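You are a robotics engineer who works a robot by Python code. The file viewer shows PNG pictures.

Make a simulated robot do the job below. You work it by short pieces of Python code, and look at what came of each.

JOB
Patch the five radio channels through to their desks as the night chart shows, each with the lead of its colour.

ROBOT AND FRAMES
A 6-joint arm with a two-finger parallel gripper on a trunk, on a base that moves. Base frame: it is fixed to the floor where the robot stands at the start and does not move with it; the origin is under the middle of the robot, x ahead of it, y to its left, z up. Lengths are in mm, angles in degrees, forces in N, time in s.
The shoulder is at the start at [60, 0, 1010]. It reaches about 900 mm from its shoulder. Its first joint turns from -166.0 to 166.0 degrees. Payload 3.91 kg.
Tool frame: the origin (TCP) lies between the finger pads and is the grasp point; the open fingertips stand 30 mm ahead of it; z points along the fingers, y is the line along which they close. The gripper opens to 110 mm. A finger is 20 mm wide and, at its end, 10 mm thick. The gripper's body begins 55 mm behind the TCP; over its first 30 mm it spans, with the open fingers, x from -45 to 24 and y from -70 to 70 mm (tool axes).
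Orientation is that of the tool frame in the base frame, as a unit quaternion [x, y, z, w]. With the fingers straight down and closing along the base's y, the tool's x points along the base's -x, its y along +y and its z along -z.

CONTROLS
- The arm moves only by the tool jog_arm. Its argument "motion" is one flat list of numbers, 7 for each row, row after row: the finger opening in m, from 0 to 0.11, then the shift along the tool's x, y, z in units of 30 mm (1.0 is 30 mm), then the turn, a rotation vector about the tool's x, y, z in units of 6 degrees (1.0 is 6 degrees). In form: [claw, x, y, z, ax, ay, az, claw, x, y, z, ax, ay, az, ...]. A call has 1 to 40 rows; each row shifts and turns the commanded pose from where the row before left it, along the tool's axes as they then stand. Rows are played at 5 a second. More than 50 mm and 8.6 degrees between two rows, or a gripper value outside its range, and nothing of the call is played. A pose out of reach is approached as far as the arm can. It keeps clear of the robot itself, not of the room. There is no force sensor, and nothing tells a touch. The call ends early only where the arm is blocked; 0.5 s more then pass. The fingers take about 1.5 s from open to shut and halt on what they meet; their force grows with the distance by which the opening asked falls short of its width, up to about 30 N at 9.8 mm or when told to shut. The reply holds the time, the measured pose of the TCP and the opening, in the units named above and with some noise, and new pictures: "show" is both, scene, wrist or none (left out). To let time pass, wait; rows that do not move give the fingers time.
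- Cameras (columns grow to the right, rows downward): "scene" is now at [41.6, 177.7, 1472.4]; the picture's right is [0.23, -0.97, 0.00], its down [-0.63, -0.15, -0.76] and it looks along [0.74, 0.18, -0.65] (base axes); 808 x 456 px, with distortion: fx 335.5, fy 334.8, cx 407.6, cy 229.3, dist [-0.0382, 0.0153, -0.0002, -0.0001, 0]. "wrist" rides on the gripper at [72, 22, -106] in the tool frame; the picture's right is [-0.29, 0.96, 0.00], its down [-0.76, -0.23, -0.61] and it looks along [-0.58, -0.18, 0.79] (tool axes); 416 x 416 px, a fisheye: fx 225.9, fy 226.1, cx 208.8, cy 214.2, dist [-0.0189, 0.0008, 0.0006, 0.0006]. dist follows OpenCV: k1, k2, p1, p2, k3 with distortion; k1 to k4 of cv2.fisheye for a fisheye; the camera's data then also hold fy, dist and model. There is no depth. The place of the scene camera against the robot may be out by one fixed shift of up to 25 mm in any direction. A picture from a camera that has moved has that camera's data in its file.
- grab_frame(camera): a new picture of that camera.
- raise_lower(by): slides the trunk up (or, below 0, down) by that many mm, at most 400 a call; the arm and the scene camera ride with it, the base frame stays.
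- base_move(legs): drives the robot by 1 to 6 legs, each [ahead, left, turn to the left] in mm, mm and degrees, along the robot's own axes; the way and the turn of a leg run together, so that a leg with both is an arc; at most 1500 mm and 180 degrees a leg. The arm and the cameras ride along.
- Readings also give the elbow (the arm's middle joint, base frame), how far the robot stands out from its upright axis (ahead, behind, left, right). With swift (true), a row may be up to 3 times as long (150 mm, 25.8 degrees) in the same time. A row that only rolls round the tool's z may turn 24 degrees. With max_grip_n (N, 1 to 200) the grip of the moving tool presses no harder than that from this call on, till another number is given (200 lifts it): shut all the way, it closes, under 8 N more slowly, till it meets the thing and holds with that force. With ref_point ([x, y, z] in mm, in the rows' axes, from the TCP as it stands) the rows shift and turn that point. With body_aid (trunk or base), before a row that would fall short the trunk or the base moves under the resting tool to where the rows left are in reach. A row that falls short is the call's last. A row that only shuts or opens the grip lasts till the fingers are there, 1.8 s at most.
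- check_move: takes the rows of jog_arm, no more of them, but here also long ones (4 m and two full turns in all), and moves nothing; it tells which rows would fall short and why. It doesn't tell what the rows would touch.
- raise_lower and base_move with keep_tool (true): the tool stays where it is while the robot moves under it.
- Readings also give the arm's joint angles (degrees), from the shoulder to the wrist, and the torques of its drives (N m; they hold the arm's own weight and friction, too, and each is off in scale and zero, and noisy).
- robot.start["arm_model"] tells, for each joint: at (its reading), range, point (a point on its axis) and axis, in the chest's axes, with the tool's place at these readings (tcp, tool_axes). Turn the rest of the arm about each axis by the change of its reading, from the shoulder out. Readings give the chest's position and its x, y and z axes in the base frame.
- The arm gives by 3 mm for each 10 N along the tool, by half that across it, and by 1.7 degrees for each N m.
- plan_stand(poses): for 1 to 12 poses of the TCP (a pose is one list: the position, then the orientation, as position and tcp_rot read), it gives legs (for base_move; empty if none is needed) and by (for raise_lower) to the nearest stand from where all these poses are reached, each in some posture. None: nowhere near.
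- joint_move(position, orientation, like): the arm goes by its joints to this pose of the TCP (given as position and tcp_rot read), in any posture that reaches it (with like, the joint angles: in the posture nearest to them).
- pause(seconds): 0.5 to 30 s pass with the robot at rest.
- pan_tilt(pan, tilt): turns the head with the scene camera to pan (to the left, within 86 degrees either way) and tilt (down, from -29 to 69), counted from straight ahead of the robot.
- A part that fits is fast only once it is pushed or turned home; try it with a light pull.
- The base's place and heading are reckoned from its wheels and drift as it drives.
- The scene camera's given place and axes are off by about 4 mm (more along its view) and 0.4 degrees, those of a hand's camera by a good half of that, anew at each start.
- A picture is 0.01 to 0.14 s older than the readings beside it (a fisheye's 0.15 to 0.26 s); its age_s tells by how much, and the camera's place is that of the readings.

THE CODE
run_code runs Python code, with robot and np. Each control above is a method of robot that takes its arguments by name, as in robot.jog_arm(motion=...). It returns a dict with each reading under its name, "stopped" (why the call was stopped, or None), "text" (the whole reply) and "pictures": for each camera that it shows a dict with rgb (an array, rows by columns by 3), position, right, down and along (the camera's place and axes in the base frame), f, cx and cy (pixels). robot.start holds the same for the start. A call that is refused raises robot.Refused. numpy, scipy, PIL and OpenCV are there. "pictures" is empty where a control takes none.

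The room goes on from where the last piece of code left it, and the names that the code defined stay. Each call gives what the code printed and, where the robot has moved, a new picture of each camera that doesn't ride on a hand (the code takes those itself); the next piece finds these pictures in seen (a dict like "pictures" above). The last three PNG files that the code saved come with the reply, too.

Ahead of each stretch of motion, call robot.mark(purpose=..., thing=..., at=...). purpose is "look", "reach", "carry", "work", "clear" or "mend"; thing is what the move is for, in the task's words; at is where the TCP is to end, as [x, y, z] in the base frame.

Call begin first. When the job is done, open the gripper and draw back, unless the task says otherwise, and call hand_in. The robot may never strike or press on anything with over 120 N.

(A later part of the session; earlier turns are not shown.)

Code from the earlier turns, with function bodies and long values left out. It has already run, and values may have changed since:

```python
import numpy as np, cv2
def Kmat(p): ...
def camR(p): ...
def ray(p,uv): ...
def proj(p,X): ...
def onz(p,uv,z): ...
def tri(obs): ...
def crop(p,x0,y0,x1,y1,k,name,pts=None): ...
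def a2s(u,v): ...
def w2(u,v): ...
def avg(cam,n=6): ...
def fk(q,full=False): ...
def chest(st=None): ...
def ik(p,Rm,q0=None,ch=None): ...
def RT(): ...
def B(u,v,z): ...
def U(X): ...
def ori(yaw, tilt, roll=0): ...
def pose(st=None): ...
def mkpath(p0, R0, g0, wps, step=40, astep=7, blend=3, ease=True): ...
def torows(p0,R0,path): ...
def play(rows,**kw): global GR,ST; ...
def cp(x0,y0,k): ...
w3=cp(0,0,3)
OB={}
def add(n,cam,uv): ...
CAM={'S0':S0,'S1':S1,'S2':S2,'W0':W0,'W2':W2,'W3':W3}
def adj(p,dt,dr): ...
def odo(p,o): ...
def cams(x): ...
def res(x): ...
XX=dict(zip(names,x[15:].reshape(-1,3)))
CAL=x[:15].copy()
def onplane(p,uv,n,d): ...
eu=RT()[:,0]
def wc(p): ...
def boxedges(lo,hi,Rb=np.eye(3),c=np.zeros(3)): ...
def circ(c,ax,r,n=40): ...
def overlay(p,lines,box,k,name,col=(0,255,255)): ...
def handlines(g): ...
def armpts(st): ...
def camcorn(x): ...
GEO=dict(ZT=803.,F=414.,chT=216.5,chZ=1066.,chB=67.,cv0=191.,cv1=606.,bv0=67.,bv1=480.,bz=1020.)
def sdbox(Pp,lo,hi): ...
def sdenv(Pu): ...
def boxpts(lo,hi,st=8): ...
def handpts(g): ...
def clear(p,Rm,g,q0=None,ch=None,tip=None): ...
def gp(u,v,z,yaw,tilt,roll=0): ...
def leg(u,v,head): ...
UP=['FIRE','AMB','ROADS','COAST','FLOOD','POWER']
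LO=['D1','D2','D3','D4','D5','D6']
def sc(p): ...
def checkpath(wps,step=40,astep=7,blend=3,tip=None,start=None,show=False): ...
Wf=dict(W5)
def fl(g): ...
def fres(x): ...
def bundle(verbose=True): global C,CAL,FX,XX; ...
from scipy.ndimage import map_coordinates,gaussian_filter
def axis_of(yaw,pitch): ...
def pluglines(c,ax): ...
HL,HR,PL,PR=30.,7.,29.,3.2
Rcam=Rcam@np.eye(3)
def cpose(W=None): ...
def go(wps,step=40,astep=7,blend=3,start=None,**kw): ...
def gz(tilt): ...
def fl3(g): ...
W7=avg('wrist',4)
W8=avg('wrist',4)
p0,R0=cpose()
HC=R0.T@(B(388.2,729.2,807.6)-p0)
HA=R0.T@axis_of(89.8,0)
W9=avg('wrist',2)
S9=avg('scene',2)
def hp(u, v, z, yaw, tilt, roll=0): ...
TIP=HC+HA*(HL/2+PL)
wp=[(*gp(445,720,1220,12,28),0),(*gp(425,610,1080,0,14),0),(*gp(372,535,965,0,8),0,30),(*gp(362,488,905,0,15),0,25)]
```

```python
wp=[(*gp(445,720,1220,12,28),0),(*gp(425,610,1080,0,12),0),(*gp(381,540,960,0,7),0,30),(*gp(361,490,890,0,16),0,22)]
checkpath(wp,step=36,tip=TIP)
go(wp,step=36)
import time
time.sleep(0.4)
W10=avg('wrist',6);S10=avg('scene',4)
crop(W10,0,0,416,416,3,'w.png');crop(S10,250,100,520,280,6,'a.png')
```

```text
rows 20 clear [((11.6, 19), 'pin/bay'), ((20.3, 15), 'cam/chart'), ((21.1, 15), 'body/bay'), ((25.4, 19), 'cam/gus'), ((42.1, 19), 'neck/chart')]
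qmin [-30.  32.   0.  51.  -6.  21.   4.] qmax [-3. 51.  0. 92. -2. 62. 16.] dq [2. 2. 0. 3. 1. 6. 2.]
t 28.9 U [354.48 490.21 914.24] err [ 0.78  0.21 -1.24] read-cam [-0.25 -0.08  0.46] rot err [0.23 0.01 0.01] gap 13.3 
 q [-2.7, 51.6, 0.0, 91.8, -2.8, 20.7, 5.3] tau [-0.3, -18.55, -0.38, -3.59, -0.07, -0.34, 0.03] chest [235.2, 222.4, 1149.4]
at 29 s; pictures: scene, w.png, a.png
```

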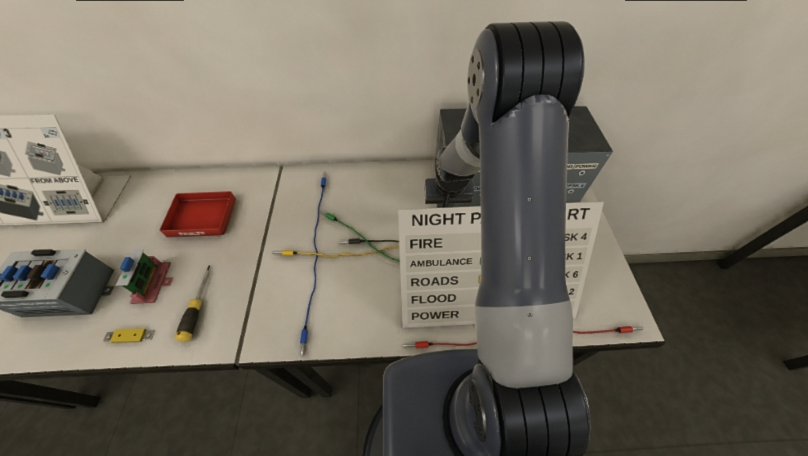

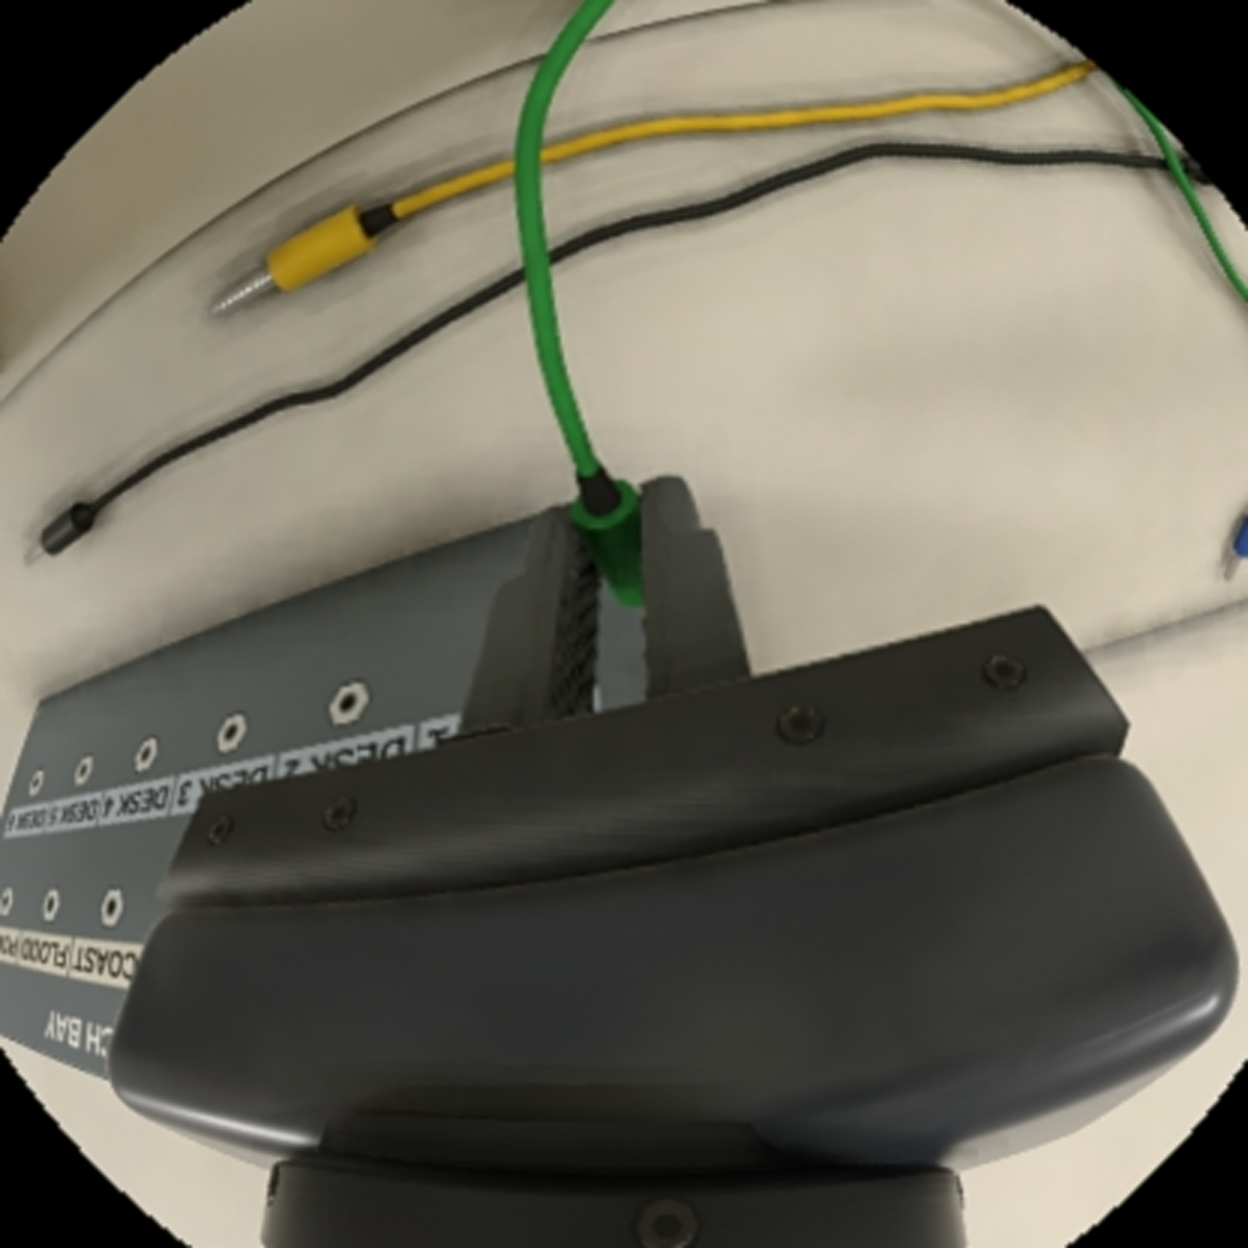

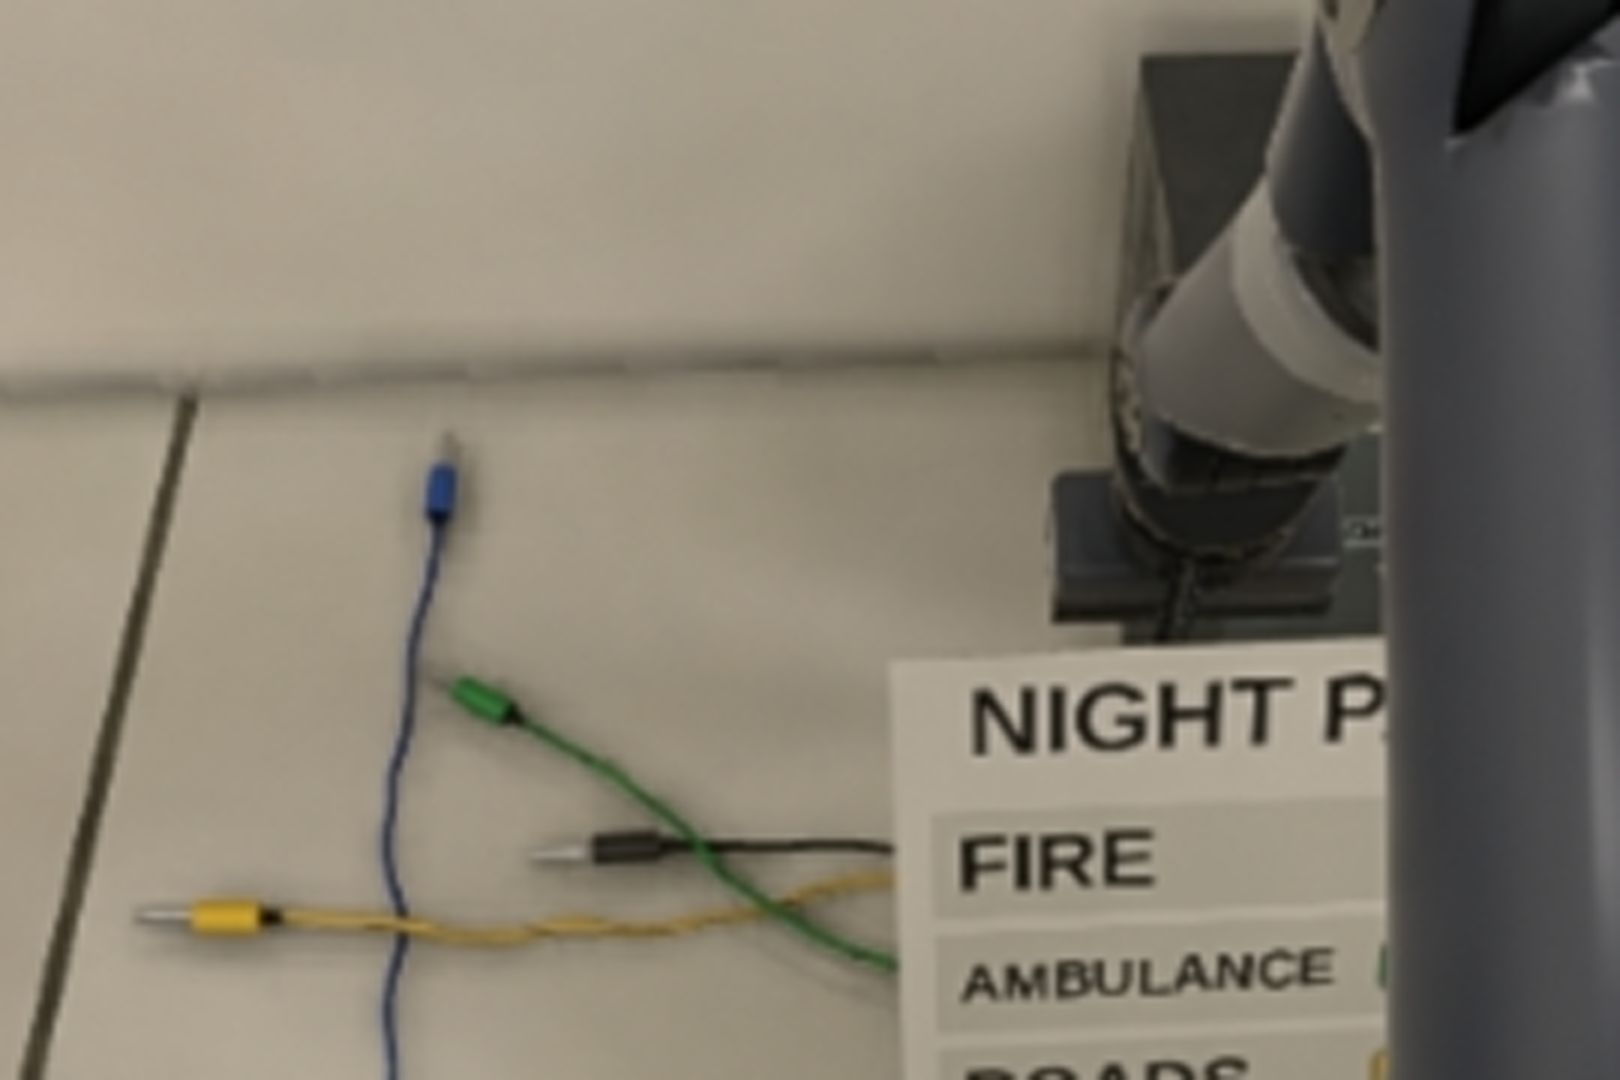

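```python
crop(W10,0,205,140,315,12,'a.png')
overlay(wc(W10),[circ(XX[n],eu,r_) for n in LO+UP for r_ in (3.3,8)],(0,205,180,315),9,'b.png')
```

```text
at 29 s; pictures: a.png, b.png
```

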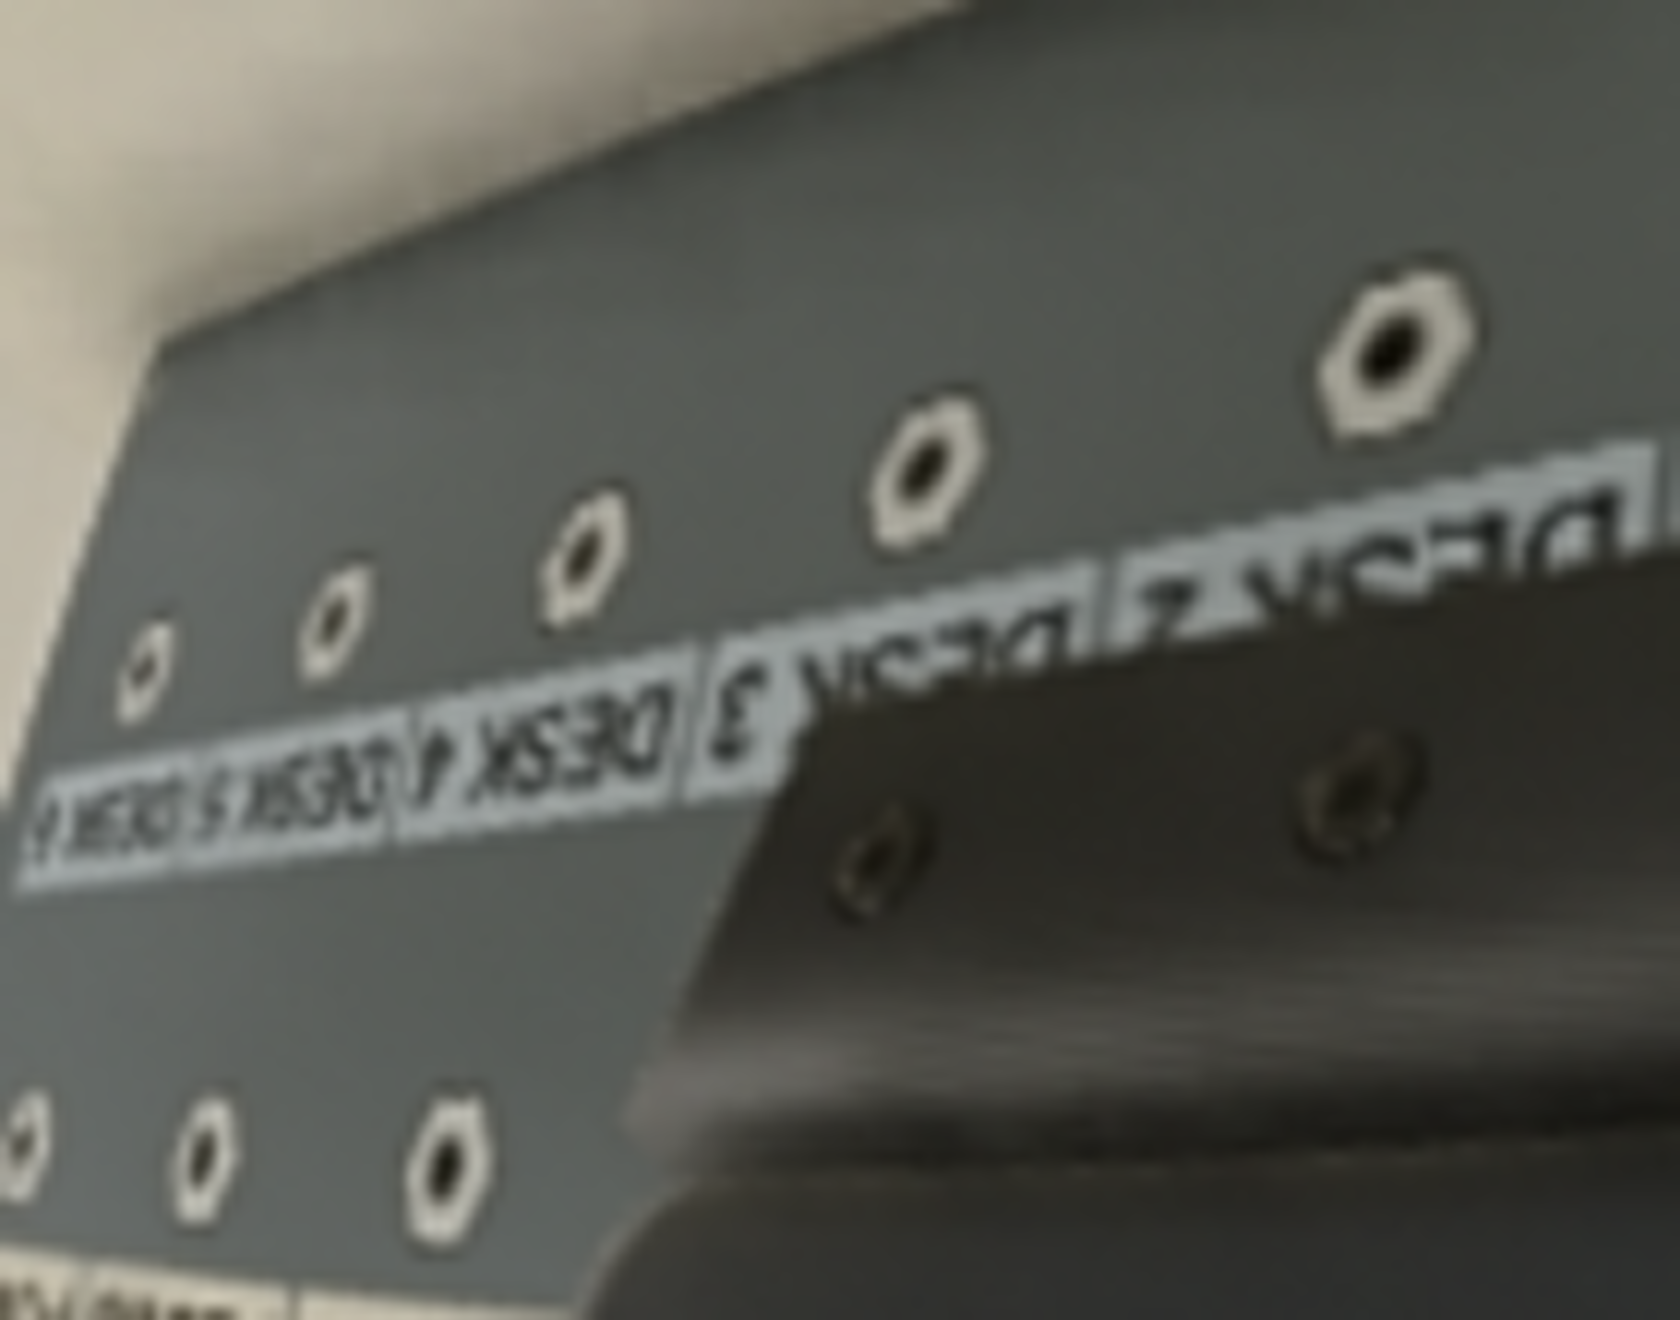

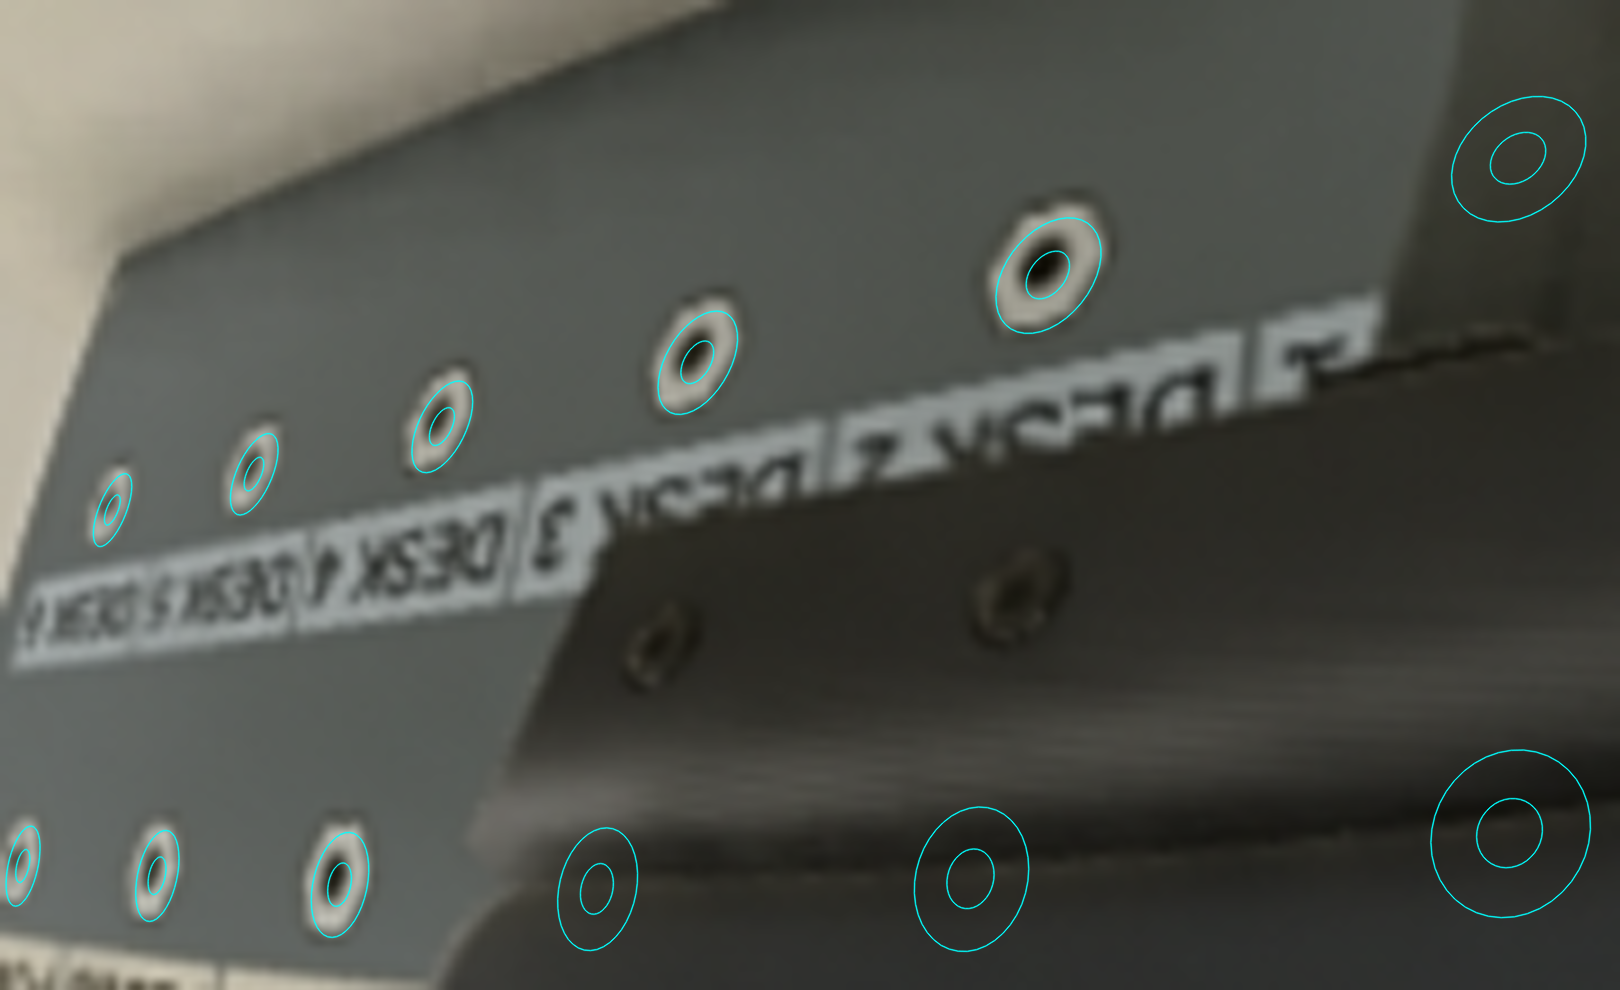

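```python
eu,ev,ez=RT().T
def findsock(p,n,X=None,rng=4.,rmax=10.5):
    X=XX[n] if X is None else X
    g=np.arange(-15,15.01,0.25);V,Z=np.meshgrid(g,g)
    uv=proj(p,X+V.reshape(-1,1)*ev+Z.reshape(-1,1)*ez)
    if uv.min()<-6 or uv.max()>max(p['rgb'].shape)+6: return None
    im=p['rgb'].astype(float).mean(2)
    I=map_coordinates(im,[uv[:,1],uv[:,0]],order=3,mode='nearest').reshape(V.shape)
    rr=np.hypot(*np.meshgrid(g[18:-18],g[18:-18]))
    sg=lambda t:1/(1+np.exp(-t/0.5))
    Tm=sg(8.3-rr)*sg(rr-3.4)-0.5*sg(3.4-rr);M=(rr<=rmax).astype(np.float32)
    Tm=(Tm-(Tm*M).sum()/M.sum())*M
    cc=cv2.matchTemplate(I.astype(np.float32),Tm.astype(np.float32),cv2.TM_CCORR)
    i,j=np.unravel_index(cc.argmax(),cc.shape)
    if min(i,j)==0 or max(i,j)==cc.shape[0]-1: return None
    di=0.5*(cc[i-1,j]-cc[i+1,j])/(cc[i-1,j]-2*cc[i,j]+cc[i+1,j]);dj=0.5*(cc[i,j-1]-cc[i,j+1])/(cc[i,j-1]-2*cc[i,j]+cc[i,j+1])
    Pp=I[i:i+len(rr),j:j+len(rr)][M>0];sco=np.corrcoef(Pp,Tm[M>0])[0,1]
    dv=(j+dj-18)*.25;dz=(i+di-18)*.25
    return proj(p,X+dv*ev+dz*ez),dv,dz,sco
def addview(k,W,which=None,thr=0.8):
    CAM[k]=W;p=wc(W)
    for n in which or LO+UP:
        f=findsock(p,n)
        if f is not None and f[3]>thr: add(n,k,f[0]);print(n,'dv %.2f dz %.2f score %.2f'%f[1:])
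addview('W10',W10)
add('yelR','W10',w3(322,248));add('blackR','W10',w3(66,530))
sol=bundle(['chTL','chTR','FIRE','POWER','D1','D2','D6','yelR','blackR'])
print(np.degrees(np.arctan2(*(U(XX['D6'])-U(XX['D1']))[:2]*[1,-1])))
```

```text
D2 dv -0.82 dz -1.66 score 0.96
D3 dv -1.31 dz -1.62 score 0.95
D4 dv -1.90 dz -1.70 score 0.94
D5 dv -2.38 dz -1.73 score 0.90
D6 dv -3.14 dz -1.70 score 0.81
COAST dv -1.75 dz -1.05 score 0.95
FLOOD dv -2.30 dz -1.00 score 0.92
[-9.07 -9.08 -3.59 -0.21 -0.01 -0.59  1.15  3.11  2.85  0.02  0.13  0.08  6.86  2.88  0.46  4.16  0.22  0.14] [-0.52  0.54 -0.25] rms 0.5832973498555384
[2.13 2.13 2.04 0.13 0.17 0.13 0.35 0.65 1.2  0.12 0.12 0.12 1.94 2.19 0.13 1.41 1.86 0.11 0.23 0.28 0.84] cam in tool [  67.64   22.28 -106.33]
chTL [ 221.57  610.14 1063.67] [1.2  1.16 1.57]
chTR [ 226.97  192.27 1063.77] [1.57 1.37 1.48]
FIRE [420.95 435.38 944.27] [0.97 0.93 1.41]
POWER [423.18 117.49 944.26] [1.56 1.43 1.41]
D1 [420.97 435.35 869.6 ] [0.98 0.93 1.47]
D2 [421.39 371.78 869.6 ] [1.02 0.96 1.46]
D6 [423.17 117.46 869.62] [1.56 1.43 1.47]
yelR [292.63 427.04 807.11] [0.95 0.99 1.5 ]
blackR [333.37 249.4  807.15] [1.36 1.41 1.48]
0.3957759212392605
at 29 s; pictures: none, as the robot has not moved
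```

```python
BY=0.4
print(np.degrees(np.arctan2(HA[2],-HA[0])))
wp=[(*hp(413,447.5,869.6,BY,20),0)]
checkpath(wp,step=15,blend=2,tip=TIP)
go(wp,step=15,blend=2)
time.sleep(0.4)
W11=avg('wrist',6)
p0,R0=cpose();print('tip',U(p0+R0@TIP))
addview('W11',W11)
crop(W11,0,0,416,416,3,'w.png')
overlay(wc(W11),pluglines(p0+R0@HC,R0@HA)+[circ(XX[n],eu,r_) for n in LO for r_ in (3.3,8)],(120,130,260,250),11,'a.png')
```

```text
20.07797950671183
rows 6 clear [((5.0, 5), 'pin/bay'), ((25.4, 5), 'fore/chart'), ((25.7, 0), 'cam/gus'), ((26.3, 5), 'neck/chart'), ((28.7, 0), 'cam/chart')]
qmin [-3. 52.  0. 92. -3. 12. -8.] qmax [ 3. 54.  0. 94.  5. 21.  5.] dq [2. 1. 0. 0. 2. 2. 4.]
t 30.6 U [359.53 447.25 893.59] err [ 2.02  0.14 -0.62] read-cam [-0.86 -2.51  0.31] rot err [-0.08  0.08 -0.02] gap 13.3 
 q [3.1, 54.3, 0.0, 93.3, 5.1, 12.6, -8.1] tau [-0.1, -18.74, -0.26, -3.26, -0.08, -0.4, 0.05] chest [235.3, 222.2, 1149.4]
tip [414.99 447.71 868.91]
D1 dv -2.14 dz -0.84 score 0.92
D2 dv -1.37 dz -0.84 score 0.96
D3 dv -0.69 dz -0.87 score 0.97
D4 dv 0.07 dz -0.89 score 0.95
D5 dv 1.05 dz -0.92 score 0.95
D6 dv 2.32 dz -1.13 score 0.90
FLOOD dv 1.04 dz -1.93 score 0.95
POWER dv 1.87 dz -1.99 score 0.91
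at 31 s; pictures: scene, w.png, a.png
```

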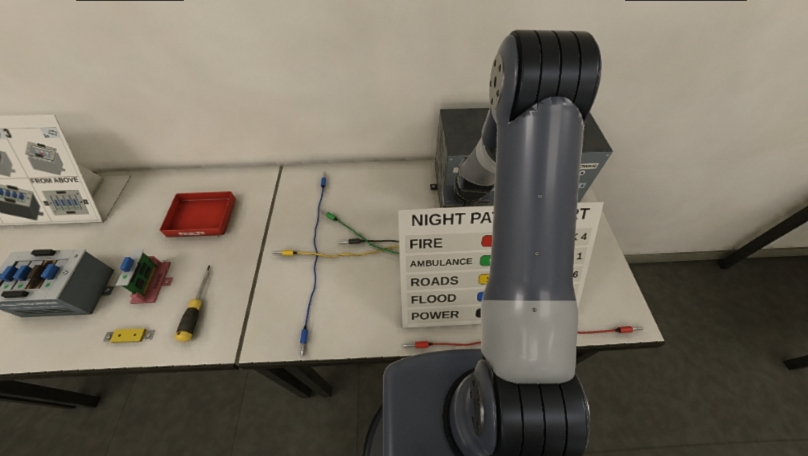

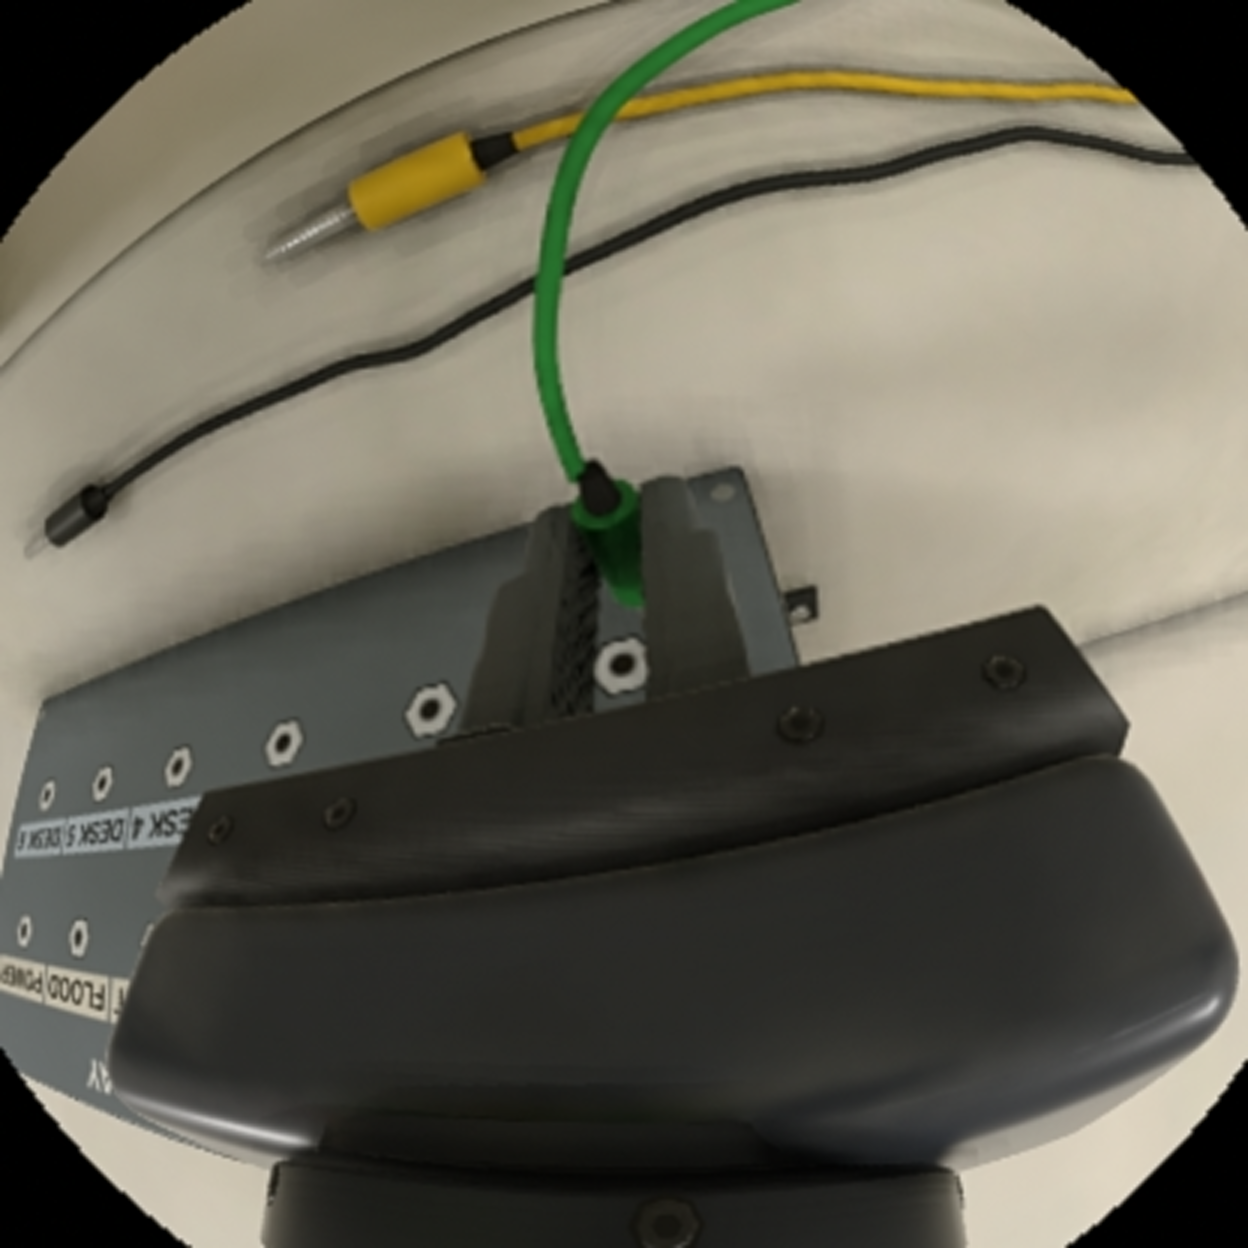

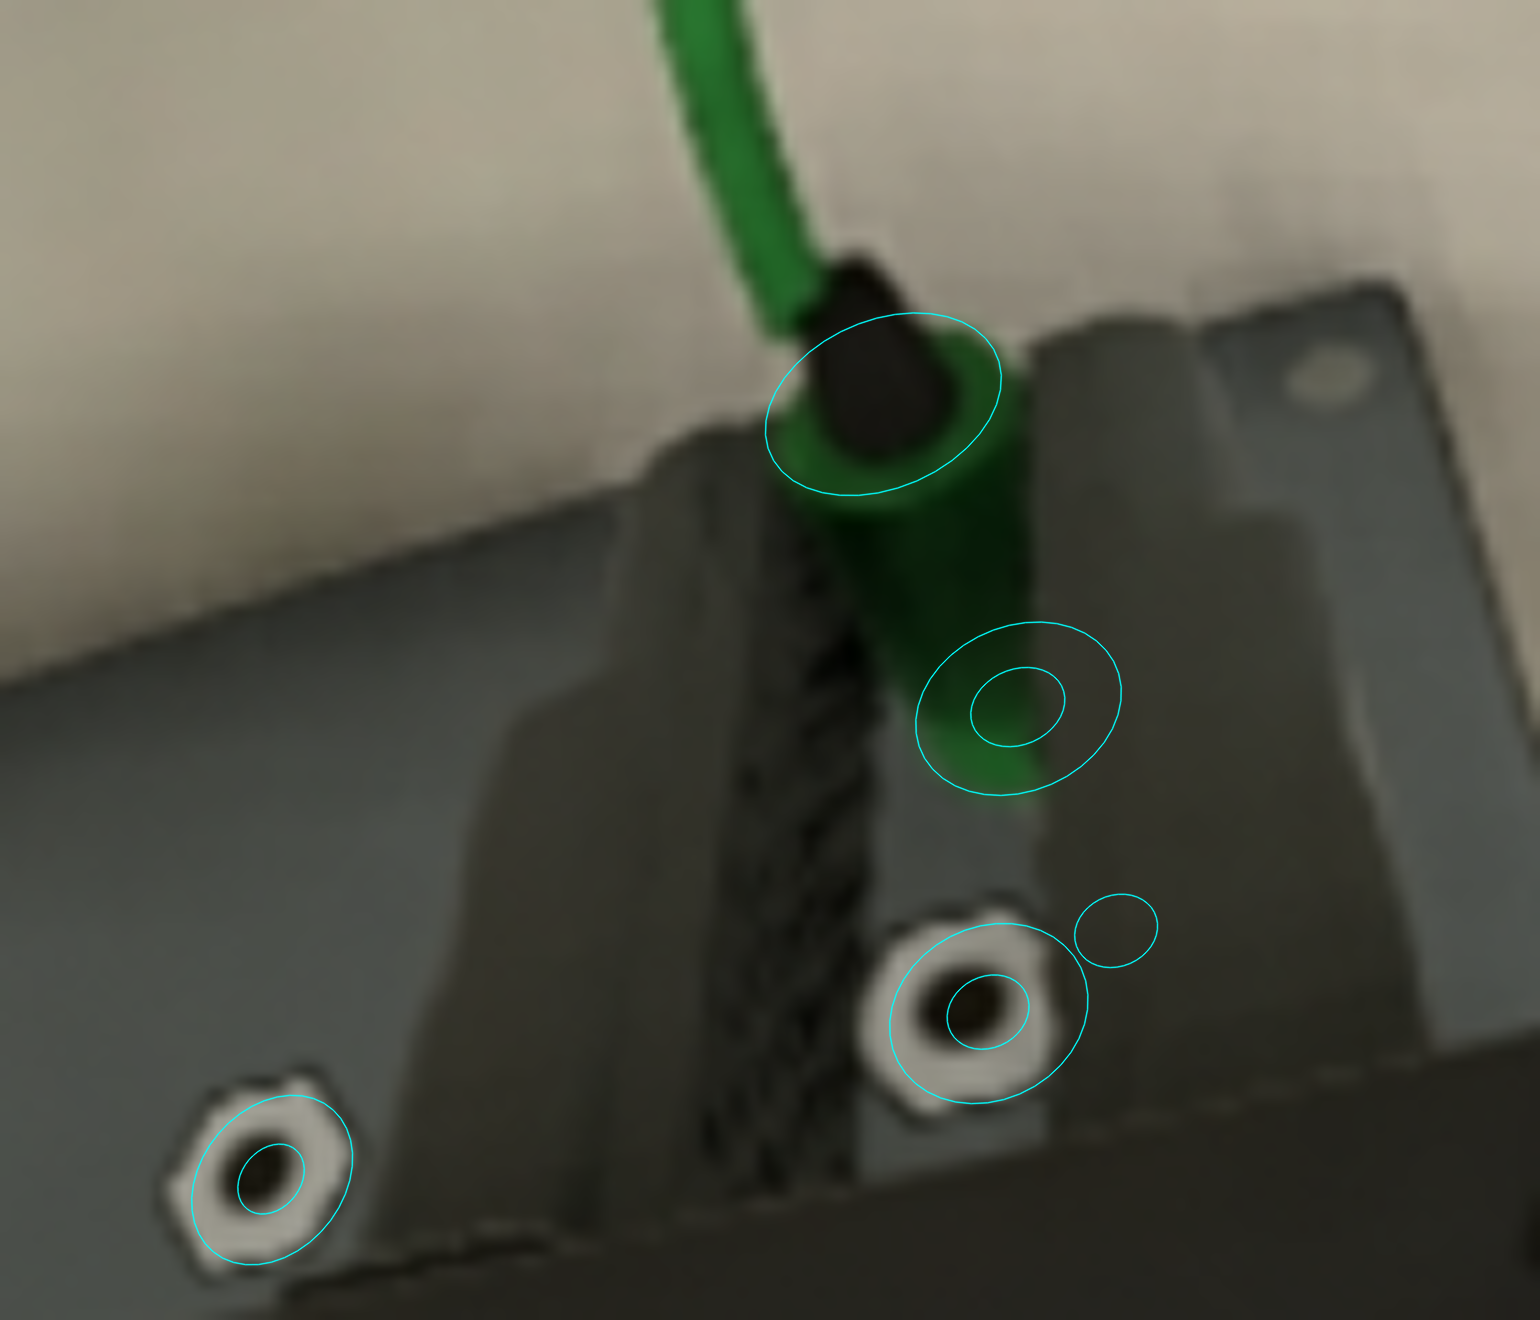

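```python
for n in OB: OB[n]=[o for o in OB[n] if o[0]!='W11']
ST=robot.pause(seconds=0.5)
W11=avg('wrist',6)
p0,R0=cpose();print('tip',U(p0+R0@TIP),U(p0),U(ST['position']),ST['t'],W11['age_s'])
addview('W11',W11)
overlay(wc(W11),pluglines(p0+R0@HC,R0@HA)+[circ(XX[n],eu,r_) for n in LO for r_ in (3.3,8)],(120,130,260,250),11,'a.png')
```

```text
tip [414.96 447.85 868.96] [359.51 447.42 893.67] [358.55 444.94 894.  ] 31.1 0.233
D2 dv 1.24 dz 0.20 score 0.96
D3 dv 1.68 dz 0.04 score 0.97
D4 dv 2.34 dz -0.02 score 0.95
D5 dv 3.17 dz -0.07 score 0.95
D6 dv 3.78 dz -0.30 score 0.90
FLOOD dv 3.07 dz -0.90 score 0.96
POWER dv 3.90 dz -1.05 score 0.89
at 31 s; pictures: scene, a.png
```

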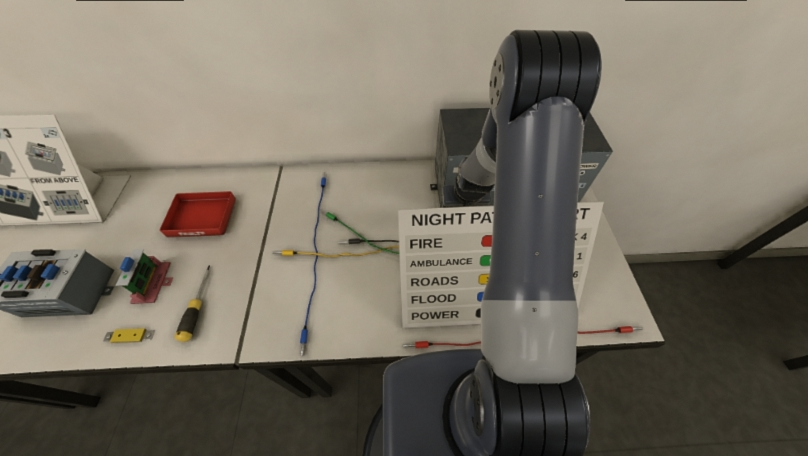

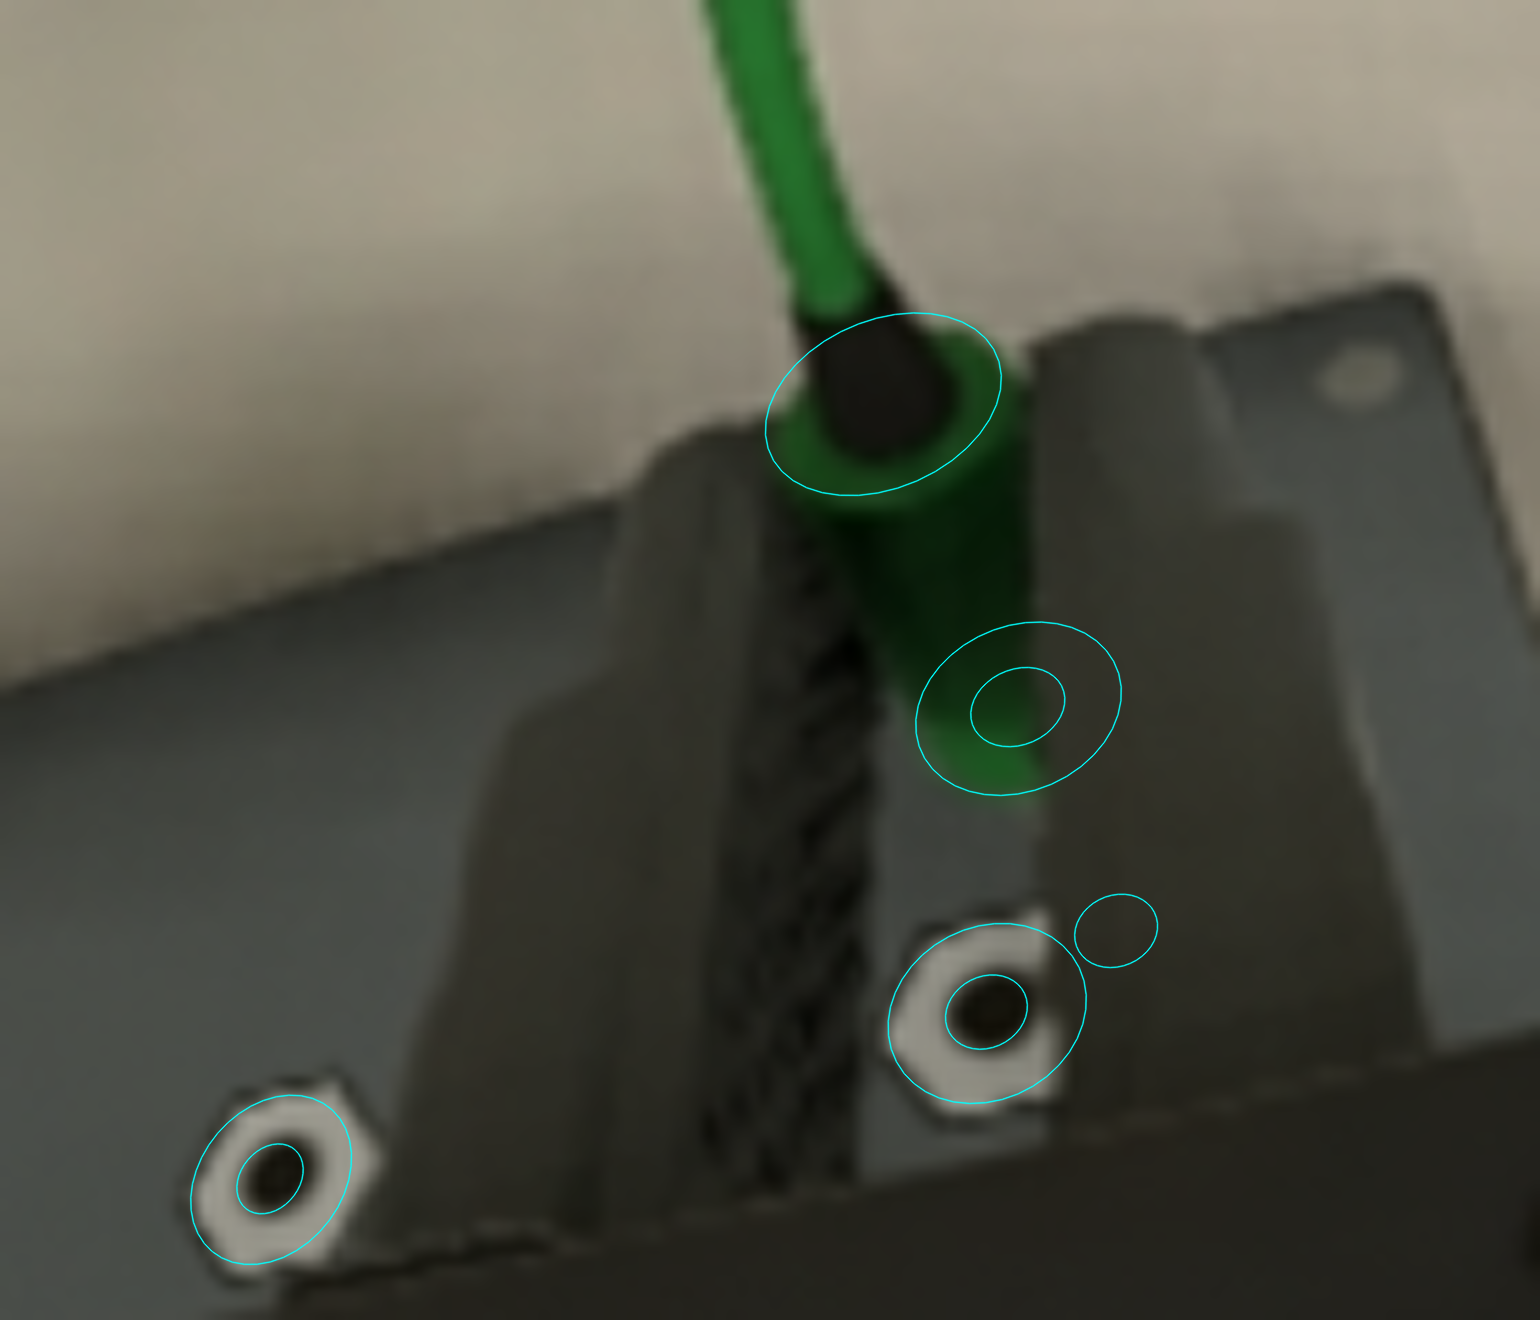

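```python
add('D1','W11',cp(120,130,11)(994,1013))
sol=bundle(['chTL','chTR','FIRE','POWER','D1','D2','D6'])
def toolcam(W):
    q=adj(Wf,Rcam@CAL[6:9],CAL[9:12]);q['rgb']=W['rgb'];return q
def sil(p,c,ax,r_,d0,d1):
    n=np.cross(ax,c-p['position']);n/=np.linalg.norm(n)
    return [np.linspace(c+ax*d0+s*n*r_,c+ax*d1+s*n*r_,6) for s in(1,-1)]
def showplug(W,c,ax,name,extra=[],gain=1.0):
    q=toolcam(W);q['rgb']=np.clip(255*(W['rgb']/255.)**0.7*gain,0,255).astype(np.uint8)
    overlay(q,pluglines(c,ax)+sil(q,c,ax,HR,-HL/2,HL/2)+[circ(c-ax*(HL/2+10),ax,3.2)]+extra,(180,145,240,225),18,name)
HL=29.;HC[1]=0;HA[1]=0
showplug(W9,HC,HA,'a.png');showplug(W7,HC-[0,.8,0],HA,'b.png')
```

```text
[-9.07 -9.53 -3.57 -0.2  -0.05 -0.64  1.13  3.08  2.68 -0.01  0.15  0.02  7.37  2.96  0.46  4.57  0.37  0.15] [-0.5   0.56 -0.33] rms 0.5729011058257345
[2.1  2.08 2.01 0.13 0.16 0.12 0.35 0.65 1.15 0.12 0.12 0.11 1.88 2.12 0.13 1.35 1.81 0.11 0.23 0.28 0.87] cam in tool [  67.77   22.3  -106.44]
chTL [ 221.77  610.13 1063.79] [1.19 1.08 1.51]
chTR [ 227.71  192.23 1063.88] [1.51 1.22 1.42]
FIRE [421.59 435.51 944.2 ] [0.88 0.78 1.26]
POWER [424.21 117.5  944.19] [1.43 1.27 1.25]
D1 [421.62 435.47 869.58] [0.88 0.78 1.27]
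D2 [422.09 371.88 869.56] [0.92 0.81 1.26]
D6 [424.19 117.48 869.57] [1.43 1.28 1.28]
at 31 s; pictures: a.png, b.png
```

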